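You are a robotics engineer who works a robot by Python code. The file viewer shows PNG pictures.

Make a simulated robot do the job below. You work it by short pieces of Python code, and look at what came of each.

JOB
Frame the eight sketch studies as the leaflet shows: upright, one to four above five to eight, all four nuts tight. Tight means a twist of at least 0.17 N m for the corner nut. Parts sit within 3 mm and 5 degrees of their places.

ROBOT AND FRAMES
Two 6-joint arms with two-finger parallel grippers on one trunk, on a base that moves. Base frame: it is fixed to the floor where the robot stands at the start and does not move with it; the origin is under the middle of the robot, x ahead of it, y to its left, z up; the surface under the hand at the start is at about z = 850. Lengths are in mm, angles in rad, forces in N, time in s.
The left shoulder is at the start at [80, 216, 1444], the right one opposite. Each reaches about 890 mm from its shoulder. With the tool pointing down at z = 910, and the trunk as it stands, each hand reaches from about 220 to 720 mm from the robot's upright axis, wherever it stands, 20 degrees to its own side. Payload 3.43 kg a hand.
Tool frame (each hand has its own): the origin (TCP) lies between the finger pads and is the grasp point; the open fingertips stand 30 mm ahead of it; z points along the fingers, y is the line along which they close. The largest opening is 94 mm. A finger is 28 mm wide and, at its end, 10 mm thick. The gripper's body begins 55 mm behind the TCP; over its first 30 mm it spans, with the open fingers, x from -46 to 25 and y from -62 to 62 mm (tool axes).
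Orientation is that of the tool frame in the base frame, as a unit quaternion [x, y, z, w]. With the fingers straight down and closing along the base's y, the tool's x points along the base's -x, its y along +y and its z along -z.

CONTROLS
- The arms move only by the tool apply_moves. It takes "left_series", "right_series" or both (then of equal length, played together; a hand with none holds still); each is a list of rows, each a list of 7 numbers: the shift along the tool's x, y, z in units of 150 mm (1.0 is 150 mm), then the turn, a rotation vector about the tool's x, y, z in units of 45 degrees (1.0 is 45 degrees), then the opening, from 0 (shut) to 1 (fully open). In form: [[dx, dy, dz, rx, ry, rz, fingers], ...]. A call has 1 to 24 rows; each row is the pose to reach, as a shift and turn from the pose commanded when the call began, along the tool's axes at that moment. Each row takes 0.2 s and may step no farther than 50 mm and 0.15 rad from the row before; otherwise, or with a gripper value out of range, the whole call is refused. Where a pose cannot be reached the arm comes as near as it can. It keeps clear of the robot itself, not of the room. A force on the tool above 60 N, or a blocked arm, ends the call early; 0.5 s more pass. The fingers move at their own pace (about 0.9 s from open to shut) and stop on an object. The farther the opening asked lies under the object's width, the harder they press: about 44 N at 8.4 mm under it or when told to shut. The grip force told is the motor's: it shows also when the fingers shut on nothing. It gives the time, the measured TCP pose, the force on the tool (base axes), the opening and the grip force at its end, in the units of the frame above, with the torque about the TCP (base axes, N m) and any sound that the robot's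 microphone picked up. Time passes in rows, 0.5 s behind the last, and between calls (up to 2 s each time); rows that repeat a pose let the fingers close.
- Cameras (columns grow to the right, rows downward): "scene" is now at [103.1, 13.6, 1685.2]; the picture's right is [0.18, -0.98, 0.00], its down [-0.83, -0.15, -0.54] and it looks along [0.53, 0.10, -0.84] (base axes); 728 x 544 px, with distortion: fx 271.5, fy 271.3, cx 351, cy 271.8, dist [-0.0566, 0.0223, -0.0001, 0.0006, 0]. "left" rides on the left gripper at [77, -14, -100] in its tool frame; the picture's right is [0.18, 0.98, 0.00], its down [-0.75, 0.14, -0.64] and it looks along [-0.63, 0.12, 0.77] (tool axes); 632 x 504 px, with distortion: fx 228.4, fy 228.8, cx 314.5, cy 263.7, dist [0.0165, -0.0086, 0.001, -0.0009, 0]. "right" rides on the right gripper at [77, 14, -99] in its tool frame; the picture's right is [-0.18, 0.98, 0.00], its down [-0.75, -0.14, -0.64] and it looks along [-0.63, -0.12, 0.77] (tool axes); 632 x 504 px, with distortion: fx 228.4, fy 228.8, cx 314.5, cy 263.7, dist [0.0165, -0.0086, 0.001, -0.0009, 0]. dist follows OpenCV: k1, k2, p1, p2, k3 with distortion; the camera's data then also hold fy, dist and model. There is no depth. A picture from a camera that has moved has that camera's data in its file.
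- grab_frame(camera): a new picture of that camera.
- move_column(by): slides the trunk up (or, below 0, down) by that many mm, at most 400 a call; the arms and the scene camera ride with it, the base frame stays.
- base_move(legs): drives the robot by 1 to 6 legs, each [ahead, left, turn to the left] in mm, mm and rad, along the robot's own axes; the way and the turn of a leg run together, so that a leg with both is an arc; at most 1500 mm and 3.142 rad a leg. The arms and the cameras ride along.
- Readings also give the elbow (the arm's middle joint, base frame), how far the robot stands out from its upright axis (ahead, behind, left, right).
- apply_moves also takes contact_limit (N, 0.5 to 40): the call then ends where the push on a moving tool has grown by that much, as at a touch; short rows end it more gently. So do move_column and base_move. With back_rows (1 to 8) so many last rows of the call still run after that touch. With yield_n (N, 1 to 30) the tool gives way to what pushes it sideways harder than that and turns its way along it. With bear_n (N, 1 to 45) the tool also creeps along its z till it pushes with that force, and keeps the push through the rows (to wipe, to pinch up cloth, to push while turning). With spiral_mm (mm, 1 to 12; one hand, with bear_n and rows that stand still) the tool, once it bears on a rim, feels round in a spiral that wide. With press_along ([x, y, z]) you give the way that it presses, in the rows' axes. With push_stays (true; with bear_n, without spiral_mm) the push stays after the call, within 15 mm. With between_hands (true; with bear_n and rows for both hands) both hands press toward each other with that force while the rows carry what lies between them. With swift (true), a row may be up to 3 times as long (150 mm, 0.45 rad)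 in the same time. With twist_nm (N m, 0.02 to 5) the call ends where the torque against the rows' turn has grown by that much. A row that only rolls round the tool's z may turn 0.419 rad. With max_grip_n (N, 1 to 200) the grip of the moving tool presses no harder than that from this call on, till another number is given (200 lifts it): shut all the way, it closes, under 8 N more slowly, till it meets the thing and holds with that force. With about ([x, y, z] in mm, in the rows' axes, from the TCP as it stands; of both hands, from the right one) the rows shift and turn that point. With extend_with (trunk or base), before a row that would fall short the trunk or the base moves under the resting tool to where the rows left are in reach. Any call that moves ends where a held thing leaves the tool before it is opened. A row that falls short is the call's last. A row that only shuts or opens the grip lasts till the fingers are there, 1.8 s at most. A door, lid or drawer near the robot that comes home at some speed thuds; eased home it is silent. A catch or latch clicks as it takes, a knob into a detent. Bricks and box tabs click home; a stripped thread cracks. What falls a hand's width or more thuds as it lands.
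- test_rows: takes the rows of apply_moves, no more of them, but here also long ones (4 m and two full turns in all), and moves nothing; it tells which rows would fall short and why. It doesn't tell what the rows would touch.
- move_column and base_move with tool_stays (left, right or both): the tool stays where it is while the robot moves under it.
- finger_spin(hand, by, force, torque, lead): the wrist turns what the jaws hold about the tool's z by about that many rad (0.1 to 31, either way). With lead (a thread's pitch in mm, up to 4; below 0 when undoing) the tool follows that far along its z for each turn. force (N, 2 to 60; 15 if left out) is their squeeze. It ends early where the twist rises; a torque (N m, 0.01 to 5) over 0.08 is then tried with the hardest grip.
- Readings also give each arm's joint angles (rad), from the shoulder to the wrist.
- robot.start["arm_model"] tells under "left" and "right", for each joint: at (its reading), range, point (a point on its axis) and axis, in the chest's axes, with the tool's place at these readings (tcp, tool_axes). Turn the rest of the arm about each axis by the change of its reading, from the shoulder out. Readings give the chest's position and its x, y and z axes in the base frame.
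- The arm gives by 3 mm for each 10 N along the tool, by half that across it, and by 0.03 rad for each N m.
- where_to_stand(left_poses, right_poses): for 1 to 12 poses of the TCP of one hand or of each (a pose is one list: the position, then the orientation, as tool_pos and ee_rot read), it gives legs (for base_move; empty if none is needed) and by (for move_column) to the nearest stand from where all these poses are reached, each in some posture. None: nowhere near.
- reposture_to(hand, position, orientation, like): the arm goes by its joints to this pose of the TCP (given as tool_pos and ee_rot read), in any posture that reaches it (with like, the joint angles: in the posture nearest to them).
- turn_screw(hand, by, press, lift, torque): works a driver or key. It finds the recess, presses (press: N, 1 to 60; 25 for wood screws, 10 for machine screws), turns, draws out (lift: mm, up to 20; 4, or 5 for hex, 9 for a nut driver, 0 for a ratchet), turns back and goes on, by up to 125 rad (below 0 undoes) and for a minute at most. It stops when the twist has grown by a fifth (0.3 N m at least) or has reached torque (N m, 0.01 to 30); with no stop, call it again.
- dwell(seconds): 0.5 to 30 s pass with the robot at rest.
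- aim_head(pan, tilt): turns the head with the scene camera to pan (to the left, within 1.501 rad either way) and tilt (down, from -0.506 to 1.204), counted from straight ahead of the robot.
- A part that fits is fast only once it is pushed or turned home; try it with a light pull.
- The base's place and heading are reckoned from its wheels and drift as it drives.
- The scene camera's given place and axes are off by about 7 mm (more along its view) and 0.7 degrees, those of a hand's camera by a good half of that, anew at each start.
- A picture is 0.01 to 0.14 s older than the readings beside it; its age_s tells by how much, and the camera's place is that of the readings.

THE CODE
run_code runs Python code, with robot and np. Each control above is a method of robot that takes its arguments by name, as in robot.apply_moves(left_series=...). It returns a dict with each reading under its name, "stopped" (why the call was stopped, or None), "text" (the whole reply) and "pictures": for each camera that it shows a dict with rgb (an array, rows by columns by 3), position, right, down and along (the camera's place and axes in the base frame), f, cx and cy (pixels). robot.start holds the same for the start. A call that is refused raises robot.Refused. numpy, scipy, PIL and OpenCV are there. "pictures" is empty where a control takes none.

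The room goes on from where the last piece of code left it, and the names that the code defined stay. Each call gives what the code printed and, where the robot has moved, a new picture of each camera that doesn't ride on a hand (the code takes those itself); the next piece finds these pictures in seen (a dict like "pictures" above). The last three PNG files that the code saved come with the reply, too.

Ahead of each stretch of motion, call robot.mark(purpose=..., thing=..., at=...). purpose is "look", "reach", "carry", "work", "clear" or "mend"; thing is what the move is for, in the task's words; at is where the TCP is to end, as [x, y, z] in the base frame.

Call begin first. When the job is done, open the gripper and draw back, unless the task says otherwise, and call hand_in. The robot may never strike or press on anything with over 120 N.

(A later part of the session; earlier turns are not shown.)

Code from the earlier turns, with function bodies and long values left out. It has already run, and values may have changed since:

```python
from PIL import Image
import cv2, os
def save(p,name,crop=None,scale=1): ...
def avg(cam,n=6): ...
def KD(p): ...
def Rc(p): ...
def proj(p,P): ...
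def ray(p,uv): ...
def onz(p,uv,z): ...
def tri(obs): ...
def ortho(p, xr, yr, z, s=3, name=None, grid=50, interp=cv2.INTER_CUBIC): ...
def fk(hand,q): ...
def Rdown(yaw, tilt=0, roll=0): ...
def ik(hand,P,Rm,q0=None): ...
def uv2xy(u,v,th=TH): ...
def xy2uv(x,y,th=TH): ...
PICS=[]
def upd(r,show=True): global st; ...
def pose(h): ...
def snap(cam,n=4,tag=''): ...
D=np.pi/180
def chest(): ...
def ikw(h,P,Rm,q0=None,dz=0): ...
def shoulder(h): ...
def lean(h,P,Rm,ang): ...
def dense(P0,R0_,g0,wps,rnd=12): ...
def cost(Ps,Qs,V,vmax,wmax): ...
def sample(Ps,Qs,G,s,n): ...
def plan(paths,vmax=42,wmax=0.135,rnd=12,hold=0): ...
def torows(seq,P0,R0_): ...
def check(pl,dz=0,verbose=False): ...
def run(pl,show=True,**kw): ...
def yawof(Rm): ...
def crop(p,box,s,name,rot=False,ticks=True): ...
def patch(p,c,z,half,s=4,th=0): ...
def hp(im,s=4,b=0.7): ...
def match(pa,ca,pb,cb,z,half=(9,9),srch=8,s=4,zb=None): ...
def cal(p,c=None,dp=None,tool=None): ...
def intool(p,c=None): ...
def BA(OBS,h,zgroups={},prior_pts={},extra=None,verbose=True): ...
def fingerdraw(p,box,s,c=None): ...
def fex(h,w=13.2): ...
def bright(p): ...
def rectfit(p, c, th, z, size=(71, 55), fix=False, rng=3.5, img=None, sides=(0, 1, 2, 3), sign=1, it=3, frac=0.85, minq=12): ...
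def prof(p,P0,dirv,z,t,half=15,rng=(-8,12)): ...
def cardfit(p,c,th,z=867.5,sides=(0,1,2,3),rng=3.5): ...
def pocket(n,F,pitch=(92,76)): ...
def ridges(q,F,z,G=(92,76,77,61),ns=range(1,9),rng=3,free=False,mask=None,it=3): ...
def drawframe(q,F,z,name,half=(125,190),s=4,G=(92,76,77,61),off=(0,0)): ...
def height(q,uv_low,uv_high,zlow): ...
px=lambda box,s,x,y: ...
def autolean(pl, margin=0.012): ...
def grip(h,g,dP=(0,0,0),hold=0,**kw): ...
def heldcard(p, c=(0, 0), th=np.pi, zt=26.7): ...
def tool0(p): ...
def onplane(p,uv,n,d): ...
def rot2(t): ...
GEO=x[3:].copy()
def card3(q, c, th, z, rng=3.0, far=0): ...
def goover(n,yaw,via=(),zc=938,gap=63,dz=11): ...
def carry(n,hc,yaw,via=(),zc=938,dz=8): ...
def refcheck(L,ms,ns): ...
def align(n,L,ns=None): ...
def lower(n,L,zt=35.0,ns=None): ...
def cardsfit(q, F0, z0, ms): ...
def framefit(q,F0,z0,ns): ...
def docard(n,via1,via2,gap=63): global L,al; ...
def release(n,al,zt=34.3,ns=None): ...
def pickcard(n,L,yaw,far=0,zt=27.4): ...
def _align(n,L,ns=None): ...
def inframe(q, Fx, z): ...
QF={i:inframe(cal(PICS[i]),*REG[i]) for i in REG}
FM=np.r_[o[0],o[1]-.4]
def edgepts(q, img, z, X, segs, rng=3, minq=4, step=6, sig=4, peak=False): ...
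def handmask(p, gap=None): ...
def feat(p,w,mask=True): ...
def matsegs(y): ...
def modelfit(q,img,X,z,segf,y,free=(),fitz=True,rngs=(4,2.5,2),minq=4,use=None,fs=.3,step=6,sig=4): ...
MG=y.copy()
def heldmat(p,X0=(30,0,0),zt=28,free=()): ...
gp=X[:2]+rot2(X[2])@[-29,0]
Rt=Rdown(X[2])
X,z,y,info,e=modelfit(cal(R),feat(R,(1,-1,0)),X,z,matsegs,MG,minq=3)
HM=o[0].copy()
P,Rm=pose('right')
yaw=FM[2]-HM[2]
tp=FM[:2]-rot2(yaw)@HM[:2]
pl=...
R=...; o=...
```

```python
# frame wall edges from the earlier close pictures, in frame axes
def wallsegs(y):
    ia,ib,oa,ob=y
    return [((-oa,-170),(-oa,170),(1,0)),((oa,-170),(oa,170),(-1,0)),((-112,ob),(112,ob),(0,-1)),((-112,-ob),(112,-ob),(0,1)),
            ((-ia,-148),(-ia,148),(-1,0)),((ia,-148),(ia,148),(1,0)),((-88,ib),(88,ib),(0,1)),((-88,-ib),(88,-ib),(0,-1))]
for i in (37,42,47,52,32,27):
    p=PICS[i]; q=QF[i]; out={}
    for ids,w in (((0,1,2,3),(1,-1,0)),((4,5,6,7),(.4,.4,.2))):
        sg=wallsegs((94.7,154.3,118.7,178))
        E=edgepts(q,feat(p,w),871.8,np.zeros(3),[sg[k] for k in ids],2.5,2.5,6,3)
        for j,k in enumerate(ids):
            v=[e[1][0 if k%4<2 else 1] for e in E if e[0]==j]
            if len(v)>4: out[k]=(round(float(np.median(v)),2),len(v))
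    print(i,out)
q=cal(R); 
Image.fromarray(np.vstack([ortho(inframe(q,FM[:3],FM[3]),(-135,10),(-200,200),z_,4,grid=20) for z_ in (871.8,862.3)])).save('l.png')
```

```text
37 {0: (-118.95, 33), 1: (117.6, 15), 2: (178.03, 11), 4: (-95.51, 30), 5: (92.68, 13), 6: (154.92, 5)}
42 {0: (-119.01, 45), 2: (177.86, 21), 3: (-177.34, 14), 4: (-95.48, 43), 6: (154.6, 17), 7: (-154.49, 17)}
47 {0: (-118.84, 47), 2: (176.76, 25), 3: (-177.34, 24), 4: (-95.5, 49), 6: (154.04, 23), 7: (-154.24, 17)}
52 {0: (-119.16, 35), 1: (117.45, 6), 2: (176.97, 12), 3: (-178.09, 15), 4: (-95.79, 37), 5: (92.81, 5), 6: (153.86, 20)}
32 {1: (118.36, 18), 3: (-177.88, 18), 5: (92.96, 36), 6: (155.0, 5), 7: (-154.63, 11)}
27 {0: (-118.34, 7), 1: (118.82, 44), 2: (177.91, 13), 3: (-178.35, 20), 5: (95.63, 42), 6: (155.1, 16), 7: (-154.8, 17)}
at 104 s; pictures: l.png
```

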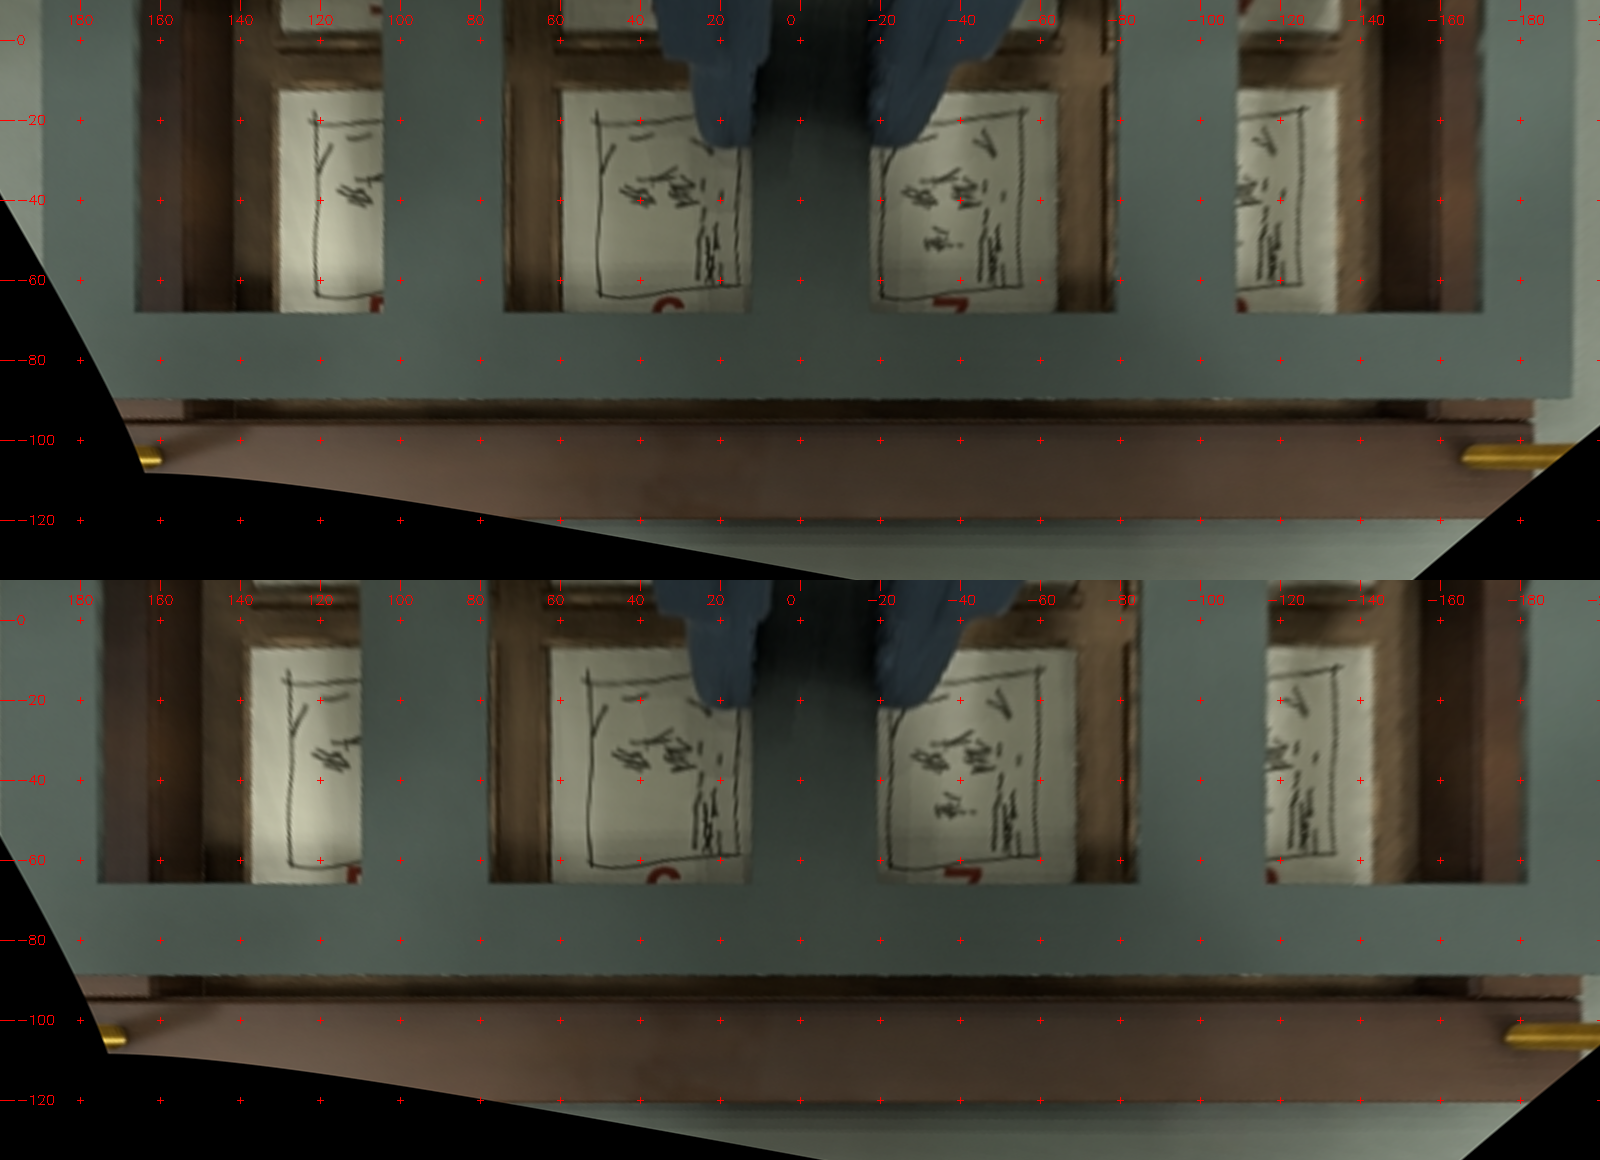

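```python
WG=np.array([95.4,154.6,119.0,177.9])
def tealmask(p,grow=3):
    a=cv2.GaussianBlur(p['rgb'].astype(np.float32),(0,0),.8); m=((a[...,1]-a[...,0])>3)
    return cv2.dilate(m.astype(np.uint8),np.ones((grow,grow),np.uint8))>0
def cardsegs(y):
    S_=[]
    for i in (.5,-.5):
        for j in (1.5,.5,-.5,-1.5):
            c=np.array([i*GEO[0],j*GEO[1]]);u=71.9/2;v=55.7/2
            S_+=[(c+[u,-v+3],c+[u,v-3],(-1,0)),(c+[-u,-v+3],c+[-u,v-3],(1,0)),(c+[-u+3,v],c+[u-3,v],(0,-1)),(c+[-u+3,-v],c+[u-3,-v],(0,1))]
    return S_
def framebymat(p,X0,zw):
    q=cal(p); tm=tealmask(p)
    g=feat(p,(.5,.35,.15)); g[tm]=np.nan
    o1=modelfit(q,g,X0,zw,wallsegs,WG,use=(4,6,7),rngs=(4,2.5,1.5),minq=2.5,step=4,sig=3)
    g=feat(p,(0,.4,.6)); g[tm]=np.nan
    o2=modelfit(q,g,o1[0],o1[1]-9.5,cardsegs,[0],rngs=(2.5,2),minq=8,step=4)
    print('walls',o1[0][:2].round(2),round(o1[0][2]/D,2),round(o1[1],2),o1[3]); print('cards',o2[0][:2].round(2),round(o2[0][2]/D,2),round(o2[1],2),len(o2[3]),round(o2[4],2))
    return o1,o2
X0=np.r_[FM[:2]+rot2(FM[2])@[-.7,-3],FM[2]]
o1,o2=framebymat(R,X0,874)
def matworld(p,X0,z0):
    o=modelfit(cal(p),feat(p,(1,-1,0)),X0,z0,matsegs,MG,minq=3); print('mat',o[0][:2].round(2),round(o[0][2]/D,2),round(o[1],2),round(o[4],2)); return o
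P,Rm=pose('right'); om=matworld(R,np.r_[P[:2]+rot2(yawof(Rm))@[28.5,0],yawof(Rm)-.006],P[2]-27.8)
```

```text
walls [631.93  80.53] 15.17 873.86 {4: (52, 0.02), 6: (25, -0.01), 7: (26, -0.03)}
cards [632.33  80.29] 15.06 864.3 19 0.2
mat [632.71  84.06] 15.12 902.07 0.1
at 104 s; pictures: none, as the robot has not moved
```

```python
def matmove(o1,o2,om,dz_top):
    Fx=(o1[0]+o2[0])/2; zw=(o1[1]+o2[1]+9.5)/2; P,Rm=pose('right'); dth=Fx[2]-om[0][2]
    tp=np.r_[Fx[:2]+rot2(dth)@(P[:2]-om[0][:2]),P[2]+zw+dz_top-om[1]]
    print('err(a,b)',(rot2(-Fx[2])@(Fx[:2]-om[0][:2])).round(2),'dth',round(dth/D,2),'top over wall',round(om[1]-zw,1))
    return tp,Rdown(yawof(Rm)+dth)
tp,Rt=matmove(o1,o2,om,5.0)
pl=plan({'right':[(np.r_[tp[:2],tp[2]+17],Rt,18,.3),(tp,Rt,18,.25)]},rnd=2,hold=1); check(pl); run(pl)
R=snap('right',6,tag='mat low')
o1,o2=framebymat(R,o1[0],874)
P,Rm=pose('right'); om=matworld(R,np.r_[P[:2]+rot2(yawof(Rm))@[28.5,0],yawof(Rm)-.006],P[2]-27.8)
tp,Rt=matmove(o1,o2,om,0)
Image.fromarray(ortho(inframe(cal(R),o1[0],o1[1]-10.8),(-135,60),(-200,200),871.8,4,grid=0)).save('l.png')
```

```text
err(a,b) [-1.52 -3.37] dth -0.01 top over wall 28.2
right 5 rows; max ik err 0.0 at 3 qmin [-0.78  0.41  0.    1.45 -0.   -1.91  0.66] qmax [-0.78  0.42  0.    1.49 -0.   -1.86  0.66] maxstep 0.02
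left [537.5 342.4 967.3] [-0.082  0.988  0.016  0.131] F [-0.5, 0.2, -0.6] T [0.0, -0.03, -0.01] gap 93.8 grip 0.1
right [605.8  72.7 906.7] [-0.134  0.991 -0.001  0.002] F [0.3, 0.4, -0.6] T [-0.03, 0.02, -0.01] gap 22.8 grip 25.9
t 104.6 stopped None base [200.3, -122.1, 0.147] chest z 1375.5
pic 62 right mat low
Traceback (most recent call last):
  File "code59", line 10, in <module>
    o1,o2=framebymat(R,o1[0],874)
          ~~~~~~~~~~^^^^^^^^^^^^^
  File "code58", line 16, in framebymat
    o1=modelfit(q,g,X0,zw,wallsegs,WG,use=(4,6,7),rngs=(4,2.5,1.5),minq=2.5,step=4,sig=3)
  File "code53", line 49, in modelfit
    s=least_squares(f,np.r_[X,z,y[free]],loss='cauchy',f_scale=fs); X=s.x[:3];z=s.x[3];y[free]=s.x[4:]
  File "code53", line 46, in f
    yy=y.copy();yy[free]=v[4:]; sg=segf(yy); P0=np.array([s[0] for s in sg],float)[ks];N=np.array([s[2] for s in sg],float)[ks]
                                                ~~~~~~~~~~~~~~~~~~~~~~~~~~~~~~~~~~^^^^
IndexError: arrays used as indices must be of integer (or boolean) type
at 105 s; pictures: scene
```

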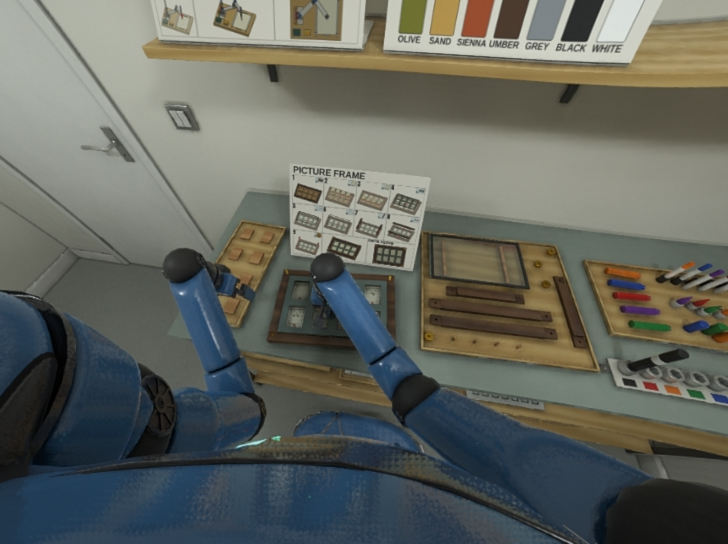

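```python
def framebymat(p,X0,zw):
    q=cal(p); tm=tealmask(p)
    o1=modelfit(q,feat(p,(1,-1,0)),X0,zw,wallsegs,WG,use=(0,2,3),rngs=(3,2.5,1.5),minq=2.5,step=4,sig=3)
    g=feat(p,(0,.4,.6)); g[tm]=np.nan
    try: o2=modelfit(q,g,o1[0],o1[1]-9.5,cardsegs,[0],rngs=(2.5,2),minq=8,step=4)
    except Exception: o2=(o1[0],o1[1]-9.5,0,{},0)
    print('walls',o1[0][:2].round(2),round(o1[0][2]/D,2),round(o1[1],2),o1[3]); print('cards',o2[0][:2].round(2),round(o2[0][2]/D,2),round(o2[1],2),o2[3],round(o2[4],2))
    return o1,o2
o1,o2=framebymat(R,o1[0],874)
P,Rm=pose('right'); om=matworld(R,np.r_[P[:2]+rot2(yawof(Rm))@[28.5,0],yawof(Rm)-.006],P[2]-27.8)
tp,Rt=matmove(o1,o2,om,0)
Image.fromarray(ortho(inframe(cal(R),o1[0],o1[1]-10.8),(-135,60),(-200,200),871.8,4,grid=0)).save('l.png')
```

```text
walls [633.69  81.41] 15.14 873.62 {0: (45, 0.0), 2: (35, 0.02), 3: (35, 0.0)}
cards [633.2   81.15] 15.15 864.43 {2: (6, 0.2), 15: (7, -0.46), 16: (9, 0.04), 18: (14, -0.22), 20: (6, 0.05), 24: (2, 0.33), 27: (14, -0.47), 28: (8, -0.12), 31: (14, 0.21)} 0.21
mat [633.27  80.21] 15.11 879.02 0.16
err(a,b) [0.45 0.99] dth 0.04 top over wall 5.2
at 105 s; pictures: l.png
```

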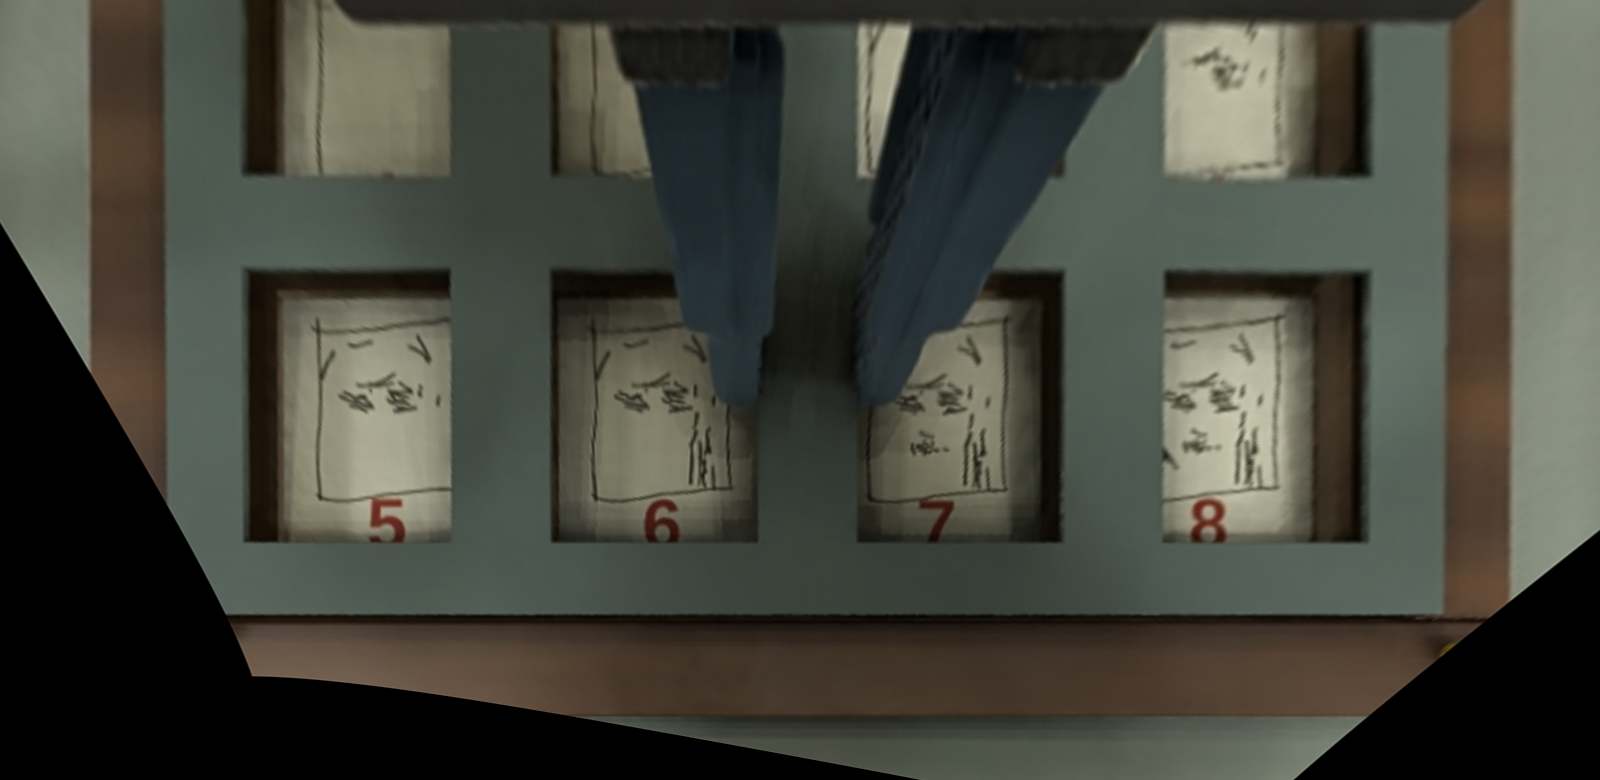

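```python
tp,Rt=matmove(o1,o2,om,-3.3); P,Rm=pose('right')
seq=[(np.r_[tp[:2],z_],Rt,18) for z_ in np.linspace(P[2]-.5,tp[2],6)]+[(tp,Rt,18)]
run({'right':seq},contact_limit=3)
R=snap('right',6,tag='mat in')
o1,o2=framebymat(R,o1[0],874)
P,Rm=pose('right'); om=matworld(R,np.r_[P[:2]+rot2(yawof(Rm))@[28.5,0],yawof(Rm)-.006],P[2]-27.8)
tp,Rt=matmove(o1,o2,om,0); o=heldmat(R); print(o[0],o[1],o[4])
Image.fromarray(ortho(inframe(cal(R),o1[0],o1[1]-10.8),(-135,60),(-200,200),871.8,4,grid=0)).save('l.png')
```

```text
err(a,b) [0.45 0.99] dth 0.04 top over wall 5.2
left [537.5 342.3 967.4] [-0.082  0.988  0.016  0.131] F [0.2, -0.2, 0.5] T [0.05, 0.0, -0.02] gap 93.8 grip 0.0
right [605.7  74.8 897. ] [-0.134  0.991 -0.002 -0.005] F [0.1, 0.2, -0.5] T [-0.03, 0.01, 0.01] gap 22.8 grip 26.0
t 106.2 stopped None base [200.3, -122.1, 0.147] chest z 1375.5
pic 63 right mat in
walls [633.31  82.12] 15.15 872.69 {0: (41, -0.0), 2: (32, 0.01), 3: (31, -0.01)}
cards [633.31  82.12] 15.15 863.19 {} 0
mat [632.75  82.04] 15.11 869.3 0.18
err(a,b) [ 0.56 -0.07] dth 0.05 top over wall -3.4
[ 2.82852661e+01  1.00250595e-01 -5.51978473e-03] -27.707206868981736 0.21491320759301402
at 106 s; pictures: scene, l.png
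```

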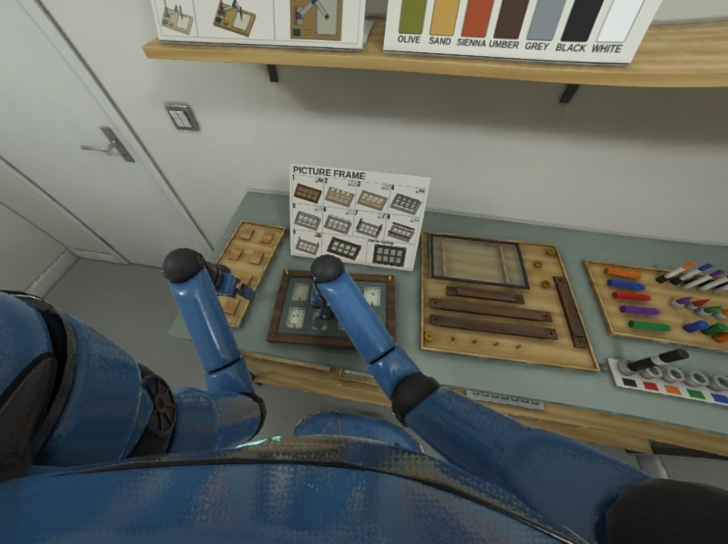

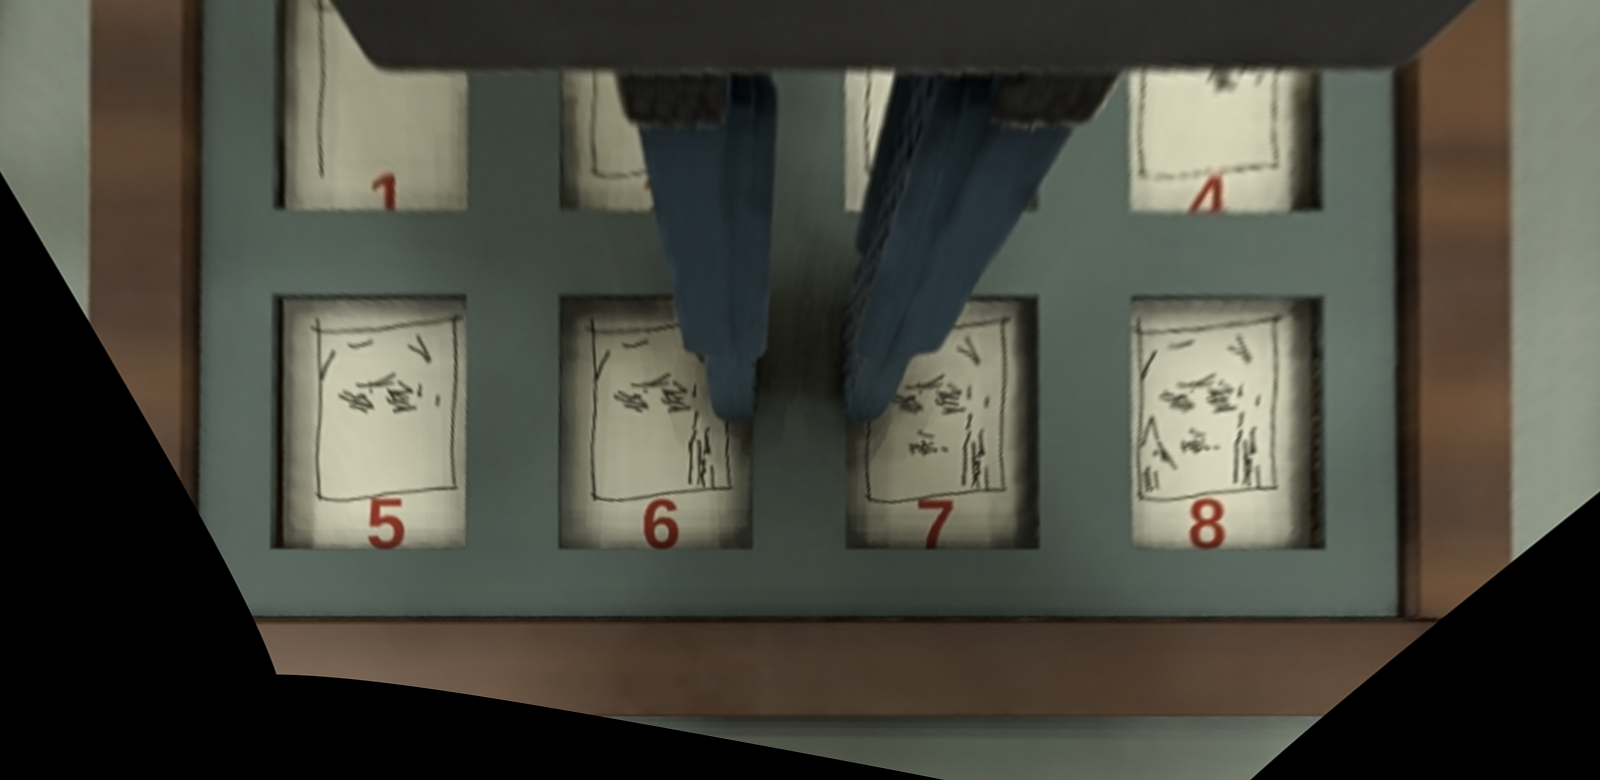

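```python
grip('right',34)
R=snap('right',6,tag='mat released')
o1,o2=framebymat(R,o1[0],873)
om=matworld(R,om[0],om[1]-4); tp,Rt=matmove(o1,o2,om,0)
FR=np.r_[np.mean([[632.1,80.4],[633.5,81.3],[633.3,82.1],o1[0][:2]],0),15.13*D,873.3]
ims=[ortho(cal(PICS[i]),(780,1070),(-500,-110),877,2.3) for i in (59,len(PICS)-1)]
ims.append(ortho(PICS[61],(780,1070),(-500,-110),877,2.3))
Image.fromarray(np.vstack([np.hstack(ims[:2]),np.hstack([ims[2],ims[2]*0])])).save('l.png')
```

```text
left [537.4 342.3 967.4] [-0.082  0.988  0.016  0.131] F [-0.2, -0.4, 0.0] T [0.01, 0.02, -0.01] gap 93.8 grip 0.1
right [605.9  75.  896.8] [-0.134  0.991 -0.002 -0.005] F [0.4, 0.1, -0.2] T [-0.04, -0.02, -0.01] gap 34.0 grip 0.1
t 107.0 stopped None base [200.3, -122.1, 0.147] chest z 1375.5
pic 64 right mat released
walls [633.34  82.08] 15.15 872.64 {0: (40, -0.0), 2: (32, 0.02), 3: (31, -0.0)}
cards [633.34  82.08] 15.15 863.14 {} 0
mat [632.97  82.25] 15.14 864.83 0.1
err(a,b) [ 0.31 -0.25] dth 0.01 top over wall -7.8
at 107 s; pictures: scene, l.png
```

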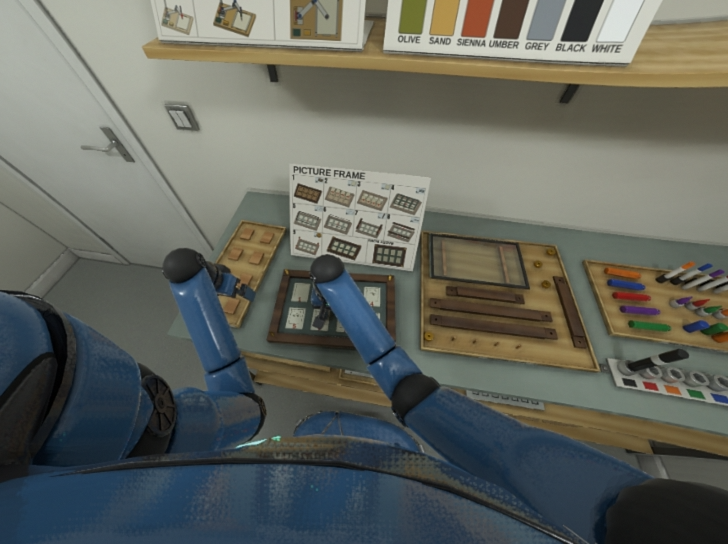

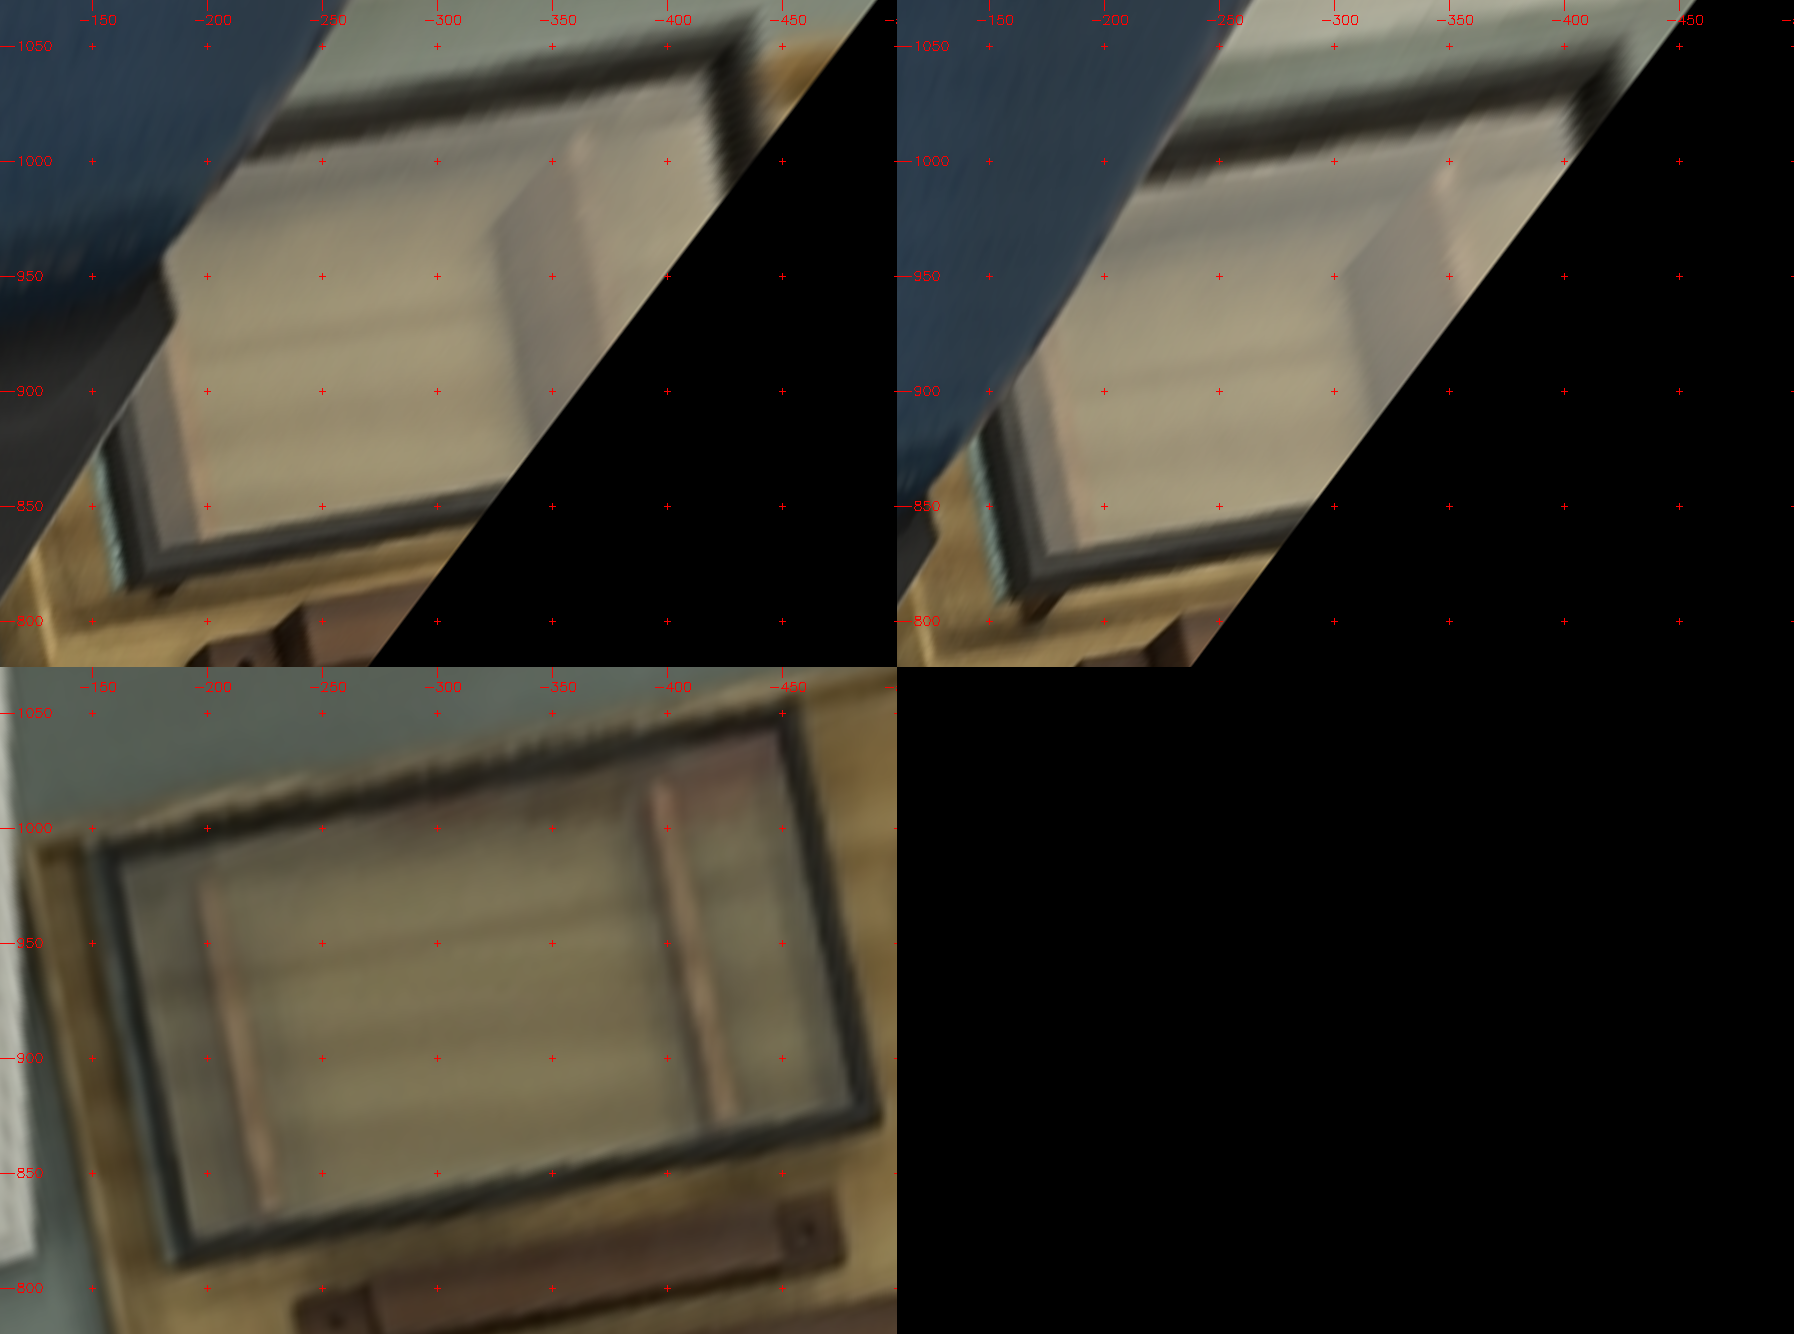

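```python
P,Rm=pose('right')
pl=autolean(plan({'right':[((P[0],P[1],932),Rm,34,.7),((690,-190,942),Rdown(60*D),28),((800,-310,942),Rdown(95*D)),((855,-320,925),Rdown(101*D),None,.7)]}))
if check(pl):
    robot.mark(purpose='reach',thing='spacer',at=[855,-320,905]); run(pl)
    R=snap('right',6,tag='over spacer')
    Image.fromarray(R['rgb']).rotate(180).resize((632*2,504*2),Image.BICUBIC).save('r.png')
    ortho(cal(R),(780,1070),(-500,-110),877,3.8,'l.png');
```

```text
right lean deg [0.  0.  0.  0.8 2.2 3.2 3.9 4.4 4.3 3.4 2.2 0.7 0.  0.  0.  0. ]
right 16 rows; max ik err 0.0 at 5 qmin [-0.78  0.15  0.    1.24 -0.   -2.   -1.76] qmax [ 0.15  0.57  0.    1.92  0.   -1.81  0.66] maxstep 0.22
left [537.5 342.2 967.4] [-0.082  0.988  0.016  0.131] F [0.8, 1.0, -0.4] T [-0.01, -0.02, 0.0] gap 93.8 grip 0.1
right [ 854.  -322.7  925.9] [ 0.771 -0.637  0.    -0.002] F [-0.4, 0.2, 0.1] T [-0.01, 0.0, -0.01] gap 27.9 grip 0.1
t 110.6 stopped None base [200.3, -122.1, 0.147] chest z 1375.5
pic 65 right over spacer
at 111 s; pictures: scene, r.png, l.png
```

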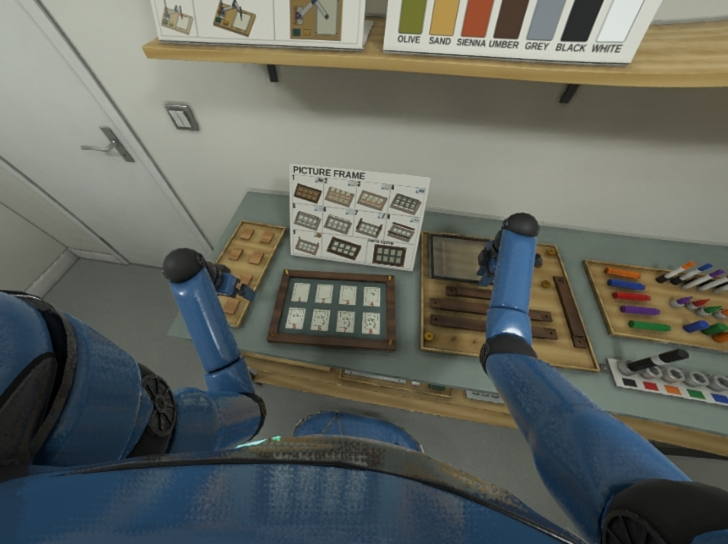

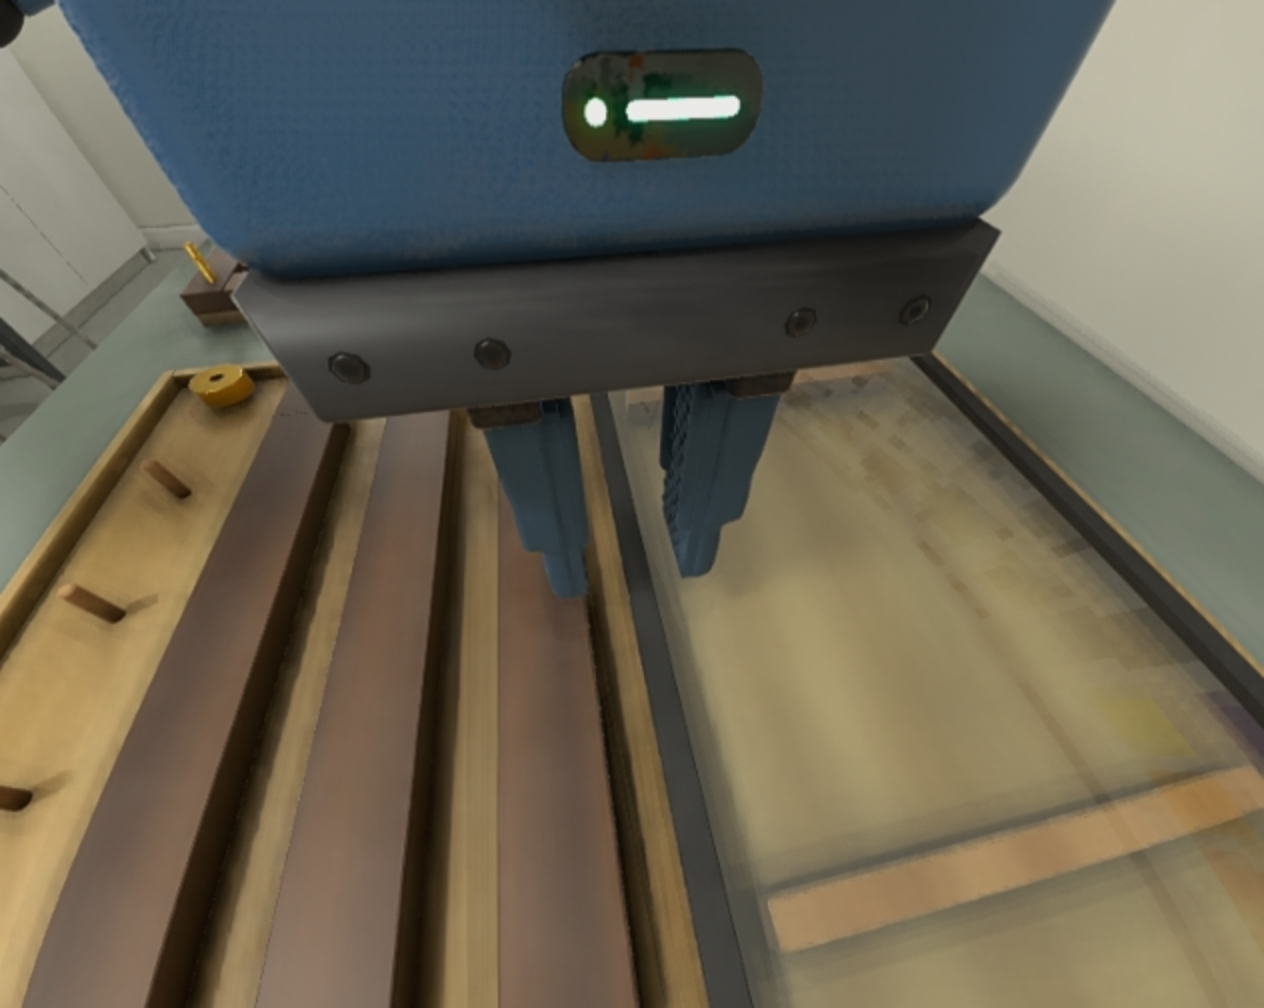

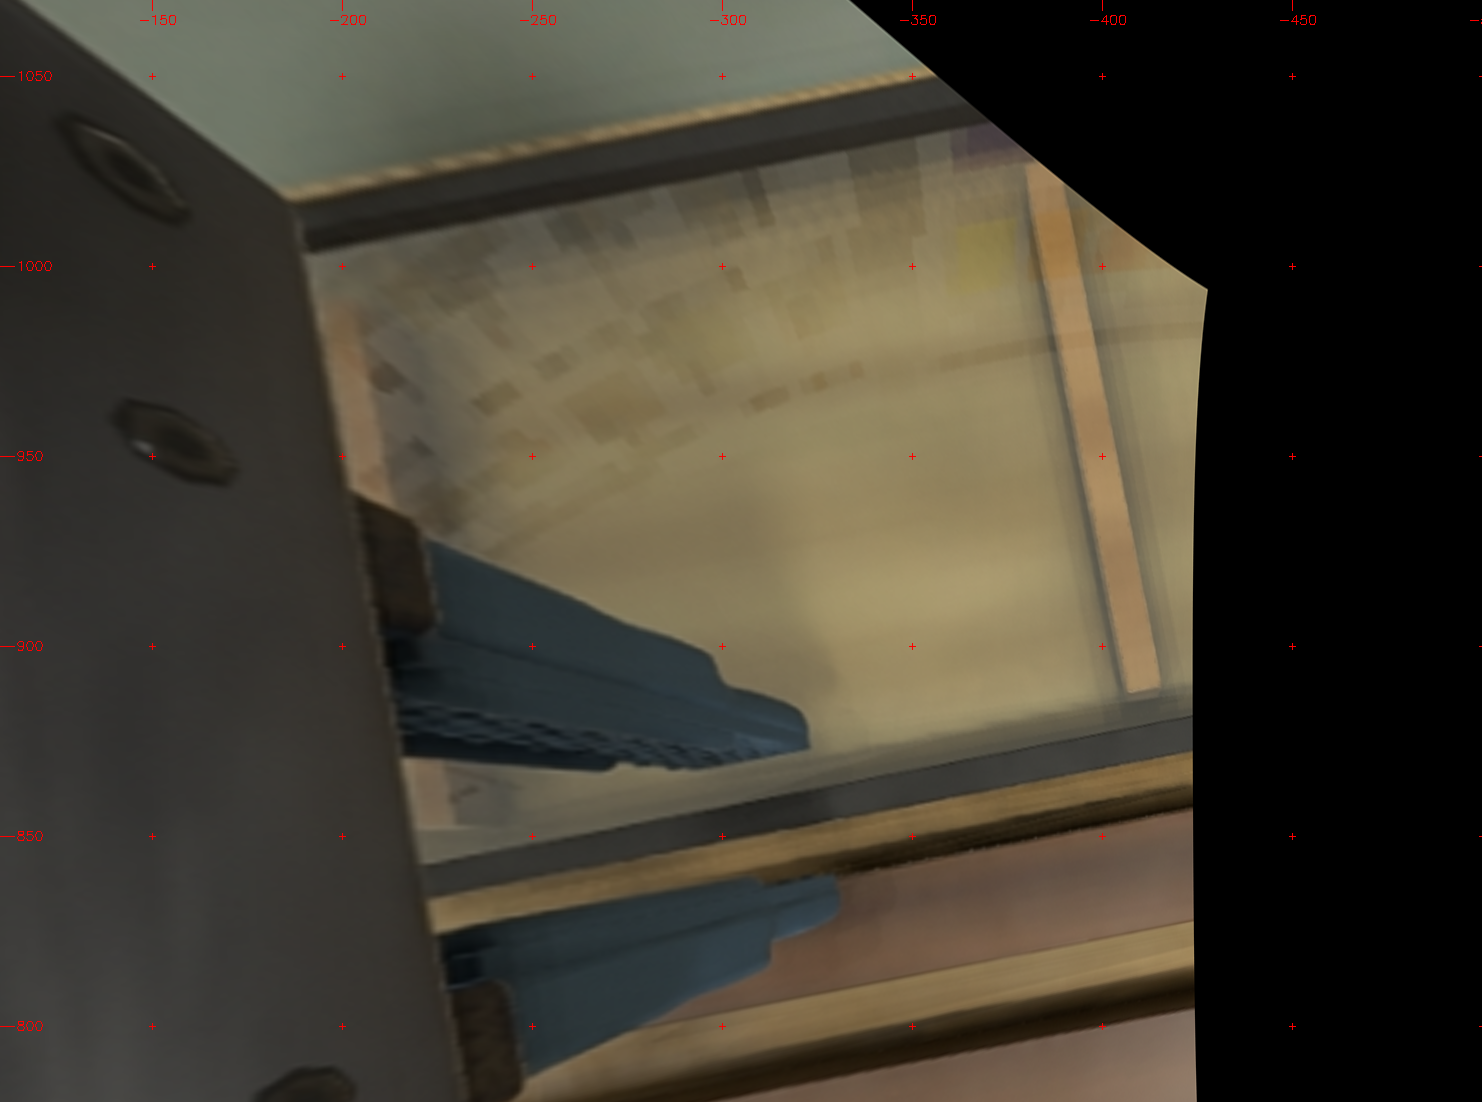

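```python
def spsegs(y):
    A,B,w=y; a=A/2;b=B/2
    return [((-a,-b+3),(-a,b-3),(-1,0)),((-a+w,-b+12),(-a+w,b-12),(1,0)),((a,-b+3),(a,b-3),(1,0)),((a-w,-b+12),(a-w,b-12),(-1,0)),
            ((-a+3,b),(a-3,b),(0,1)),((-a+12,b-w),(a-12,b-w),(0,-1)),((-a+3,-b),(a-3,-b),(0,-1)),((-a+12,-b+w),(a-12,-b+w),(0,1))]
SG=np.array([187,306.9,9.])
g=feat(R,(.6,.4,0))
o=modelfit(cal(R),g,(943,-304,11*D),877,spsegs,SG,free=(2,),use=(0,1,2),minq=4); print(o[0],o[0][2]/D,o[1:])
o=modelfit(cal(R),g,(943,-304,11*D),877,spsegs,SG,free=(0,2,),fitz=False,use=(0,1,2),minq=4); print(o[0],o[0][2]/D,o[1:])
SP=o[0]; a=rot2(SP[2])
near=SP[:2]+a@[-o[2][0]/2+o[2][2]/2,0]
# middle of the bar: the spacer was flush with the mat at the sides
gp=near+a@[0,(a.T@(np.array([940.3,-305.0])-near))[1]]; print(gp)
```

```text
[ 9.44366006e+02 -3.03734394e+02  1.92183115e-01] 11.01128140216549 (np.float64(877.2539157259891), array([187.        , 306.9       ,   9.32038004]), {0: (33, 0.04), 1: (33, 0.0), 2: (26, 0.03)}, 0.07431484847187875)
[ 9.44545864e+02 -3.03699436e+02  1.92170082e-01] 11.010534640793207 (np.float64(877.000000469365), array([187.32426656, 306.9       ,   9.33592251]), {0: (33, 0.04), 1: (33, 0.01), 2: (26, 0.03)}, 0.07237400427247564)
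[ 857.27883474 -321.15352171]
at 111 s; pictures: none, as the robot has not moved
```

```python
Rt=Rdown(SP[2]+np.pi/2); zs=o[1]
seq=[(np.r_[gp,zs+z_],Rt,22) for z_ in (44,39,35,33,31.5,30.5,29.5,28.5,27.5,27)]
run({'right':seq},contact_limit=2.5)
R=snap('right',6,tag='at spacer')
o=modelfit(cal(R),feat(R,(.6,.4,0)),SP,877,spsegs,[187,306.9,9.3],use=(0,1,2),minq=4); print(o[0],o[0][2]/D,o[1:]); P,Rm=pose('right')
print('zt',P[2]-o[1],'bar offset',(rot2(-o[0][2])@(o[0][:2]-P[:2]))[0]-93.5+4.6)
crop(R,(230,150,400,310),7,'r.png',True);
```

```text
left [537.1 342.4 967.5] [-0.082  0.988  0.016  0.131] F [-0.2, 0.5, -1.1] T [0.0, -0.02, 0.0] gap 93.8 grip 0.0
right [ 857.  -320.2  903.5] [ 0.771 -0.637  0.001 -0.002] F [-1.0, -0.6, 2.5] T [-0.01, 0.0, 0.0] gap 22.1 grip 0.0
t 113.1 stopped None base [200.2, -122.1, 0.147] chest z 1375.5
pic 66 right at spacer
[ 9.44552843e+02 -3.03698055e+02  1.93587657e-01] 11.091755736488922 (np.float64(876.1151907619283), array([187. , 306.9,   9.3]), {0: (21, 0.0), 1: (28, -0.0), 2: (21, -0.01)}, 0.05530412866758638)
zt 27.38480923807174 bar offset 0.19204387063952844
at 113 s; pictures: scene, r.png
```

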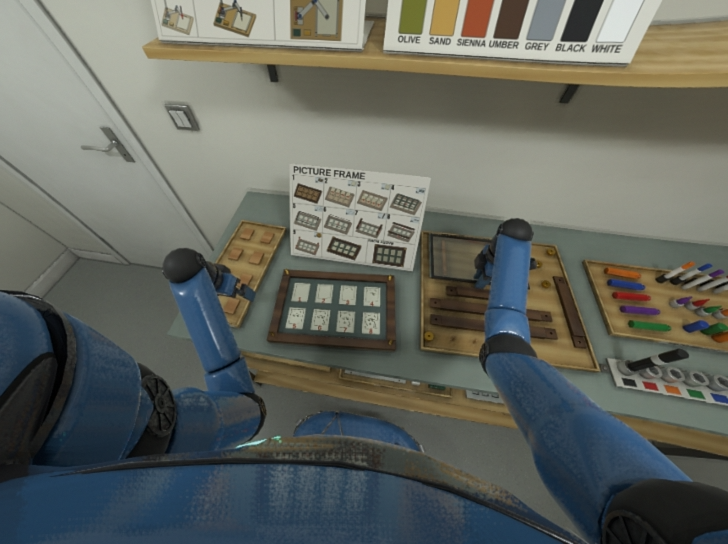

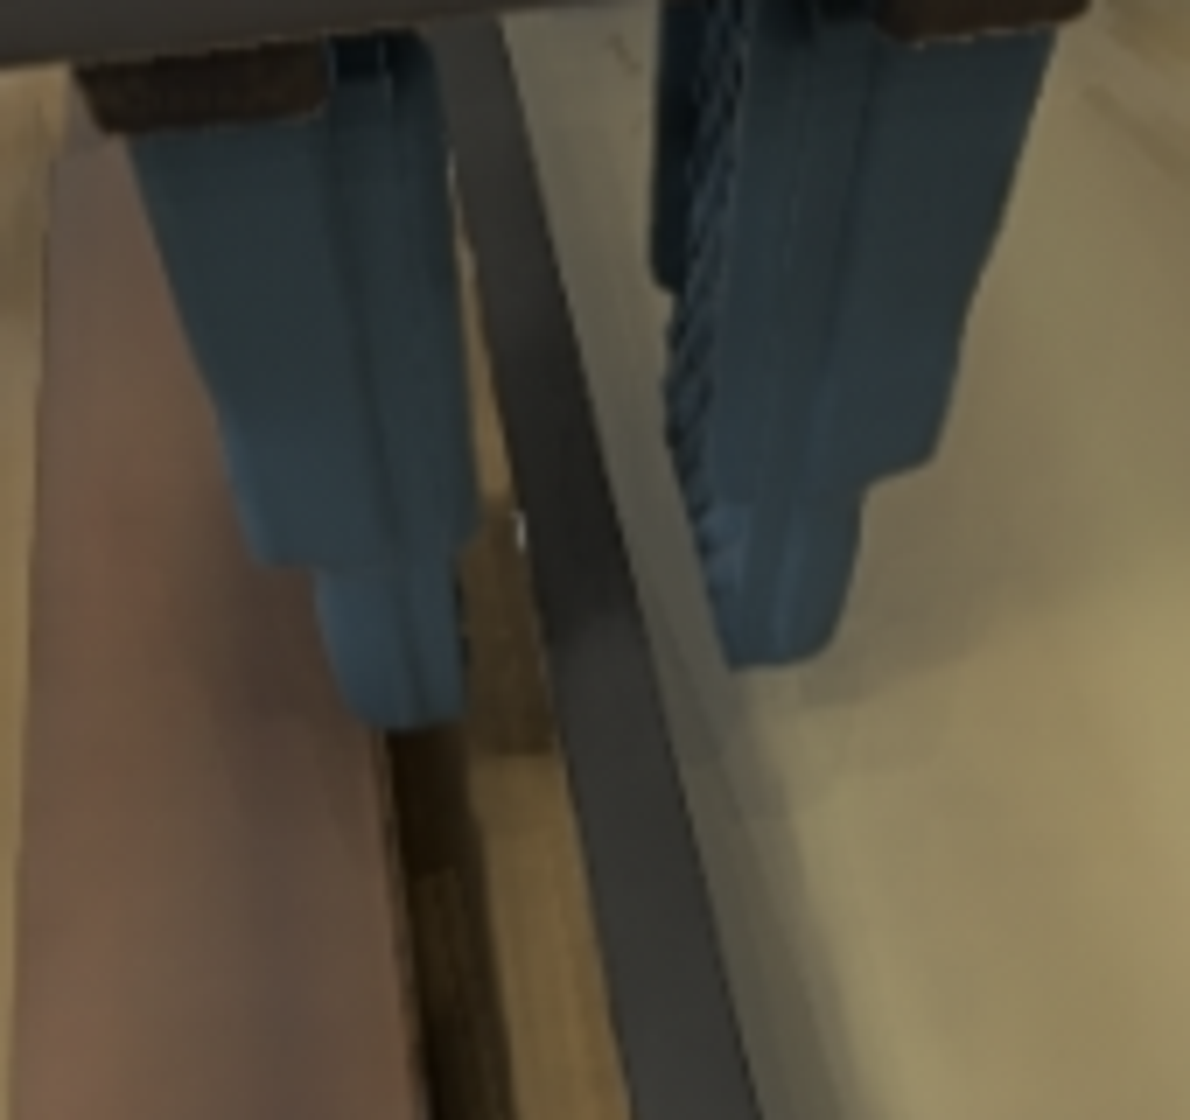

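```python
grip('right',0.5,(0,0,1.1))
Rg=snap('right',6,tag='grip spacer')
def heldsp(p,X0=(0,-88.9,-np.pi/2),zt=28):
    return modelfit(tool0(p),feat(p,(.6,.4,0)),X0,-zt,spsegs,[187,306.9,9.3],use=(0,1,2),minq=3)
o=heldsp(Rg); print(o[0],o[0][2]/D,o[1:])
robot.mark(purpose='carry',thing='spacer',at=[546,58,907])
P,Rm=pose('right')
pl=plan({'right':[(P+[0,0,30],Rm,0.5,.25)]}); run(pl)
R=snap('right',6,tag='spacer lifted'); S=snap('scene',6)
o=heldsp(R); print(o[0],o[0][2]/D,o[1:])
Image.fromarray(np.vstack([Rg['rgb'][::-1,::-1][150:],R['rgb'][::-1,::-1][150:]])).resize((1264,1416),Image.BICUBIC).save('r.png')
crop(S,(410,200,600,330),7,'s.png');
```

```text
left [537.5 342.3 967.4] [-0.082  0.988  0.016  0.131] F [-0.6, 0.2, -0.7] T [0.0, 0.04, 0.0] gap 93.8 grip 0.2
right [ 857.4 -320.   903.6] [ 0.773 -0.635  0.003 -0.003] F [0.0, 0.1, 1.5] T [0.04, -0.07, 0.0] gap 7.7 grip 43.8
t 114.0 stopped None base [200.3, -122.1, 0.147] chest z 1375.5
pic 67 right grip spacer
[ 1.20708515e-03 -8.90052847e+01 -1.57418508e+00] -90.19416109136554 (np.float64(-28.55376081507044), array([187. , 306.9,   9.3]), {0: (13, 0.1), 1: (13, 0.08), 2: (21, 0.01)}, 0.05103069215802236)
left [537.6 342.2 967.4] [-0.082  0.988  0.016  0.131] F [0.1, -0.3, -0.4] T [0.0, -0.01, 0.02] gap 93.8 grip 0.0
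right [ 856.8 -320.4  931.8] [ 0.773 -0.634  0.    -0.002] F [0.7, -0.1, 0.4] T [-0.02, 0.04, 0.0] gap 7.7 grip 44.7
t 115.3 stopped None base [200.3, -122.1, 0.147] chest z 1375.5
pic 68 right spacer lifted
pic 69 scene 
[-5.03224259e-03 -8.89744774e+01 -1.57400192e+00] -90.18366714101937 (np.float64(-28.49433076108291), array([187. , 306.9,   9.3]), {0: (13, 0.04), 1: (13, 0.01), 2: (21, 0.0)}, 0.029784712482950226)
at 115 s; pictures: scene, r.png, s.png
```

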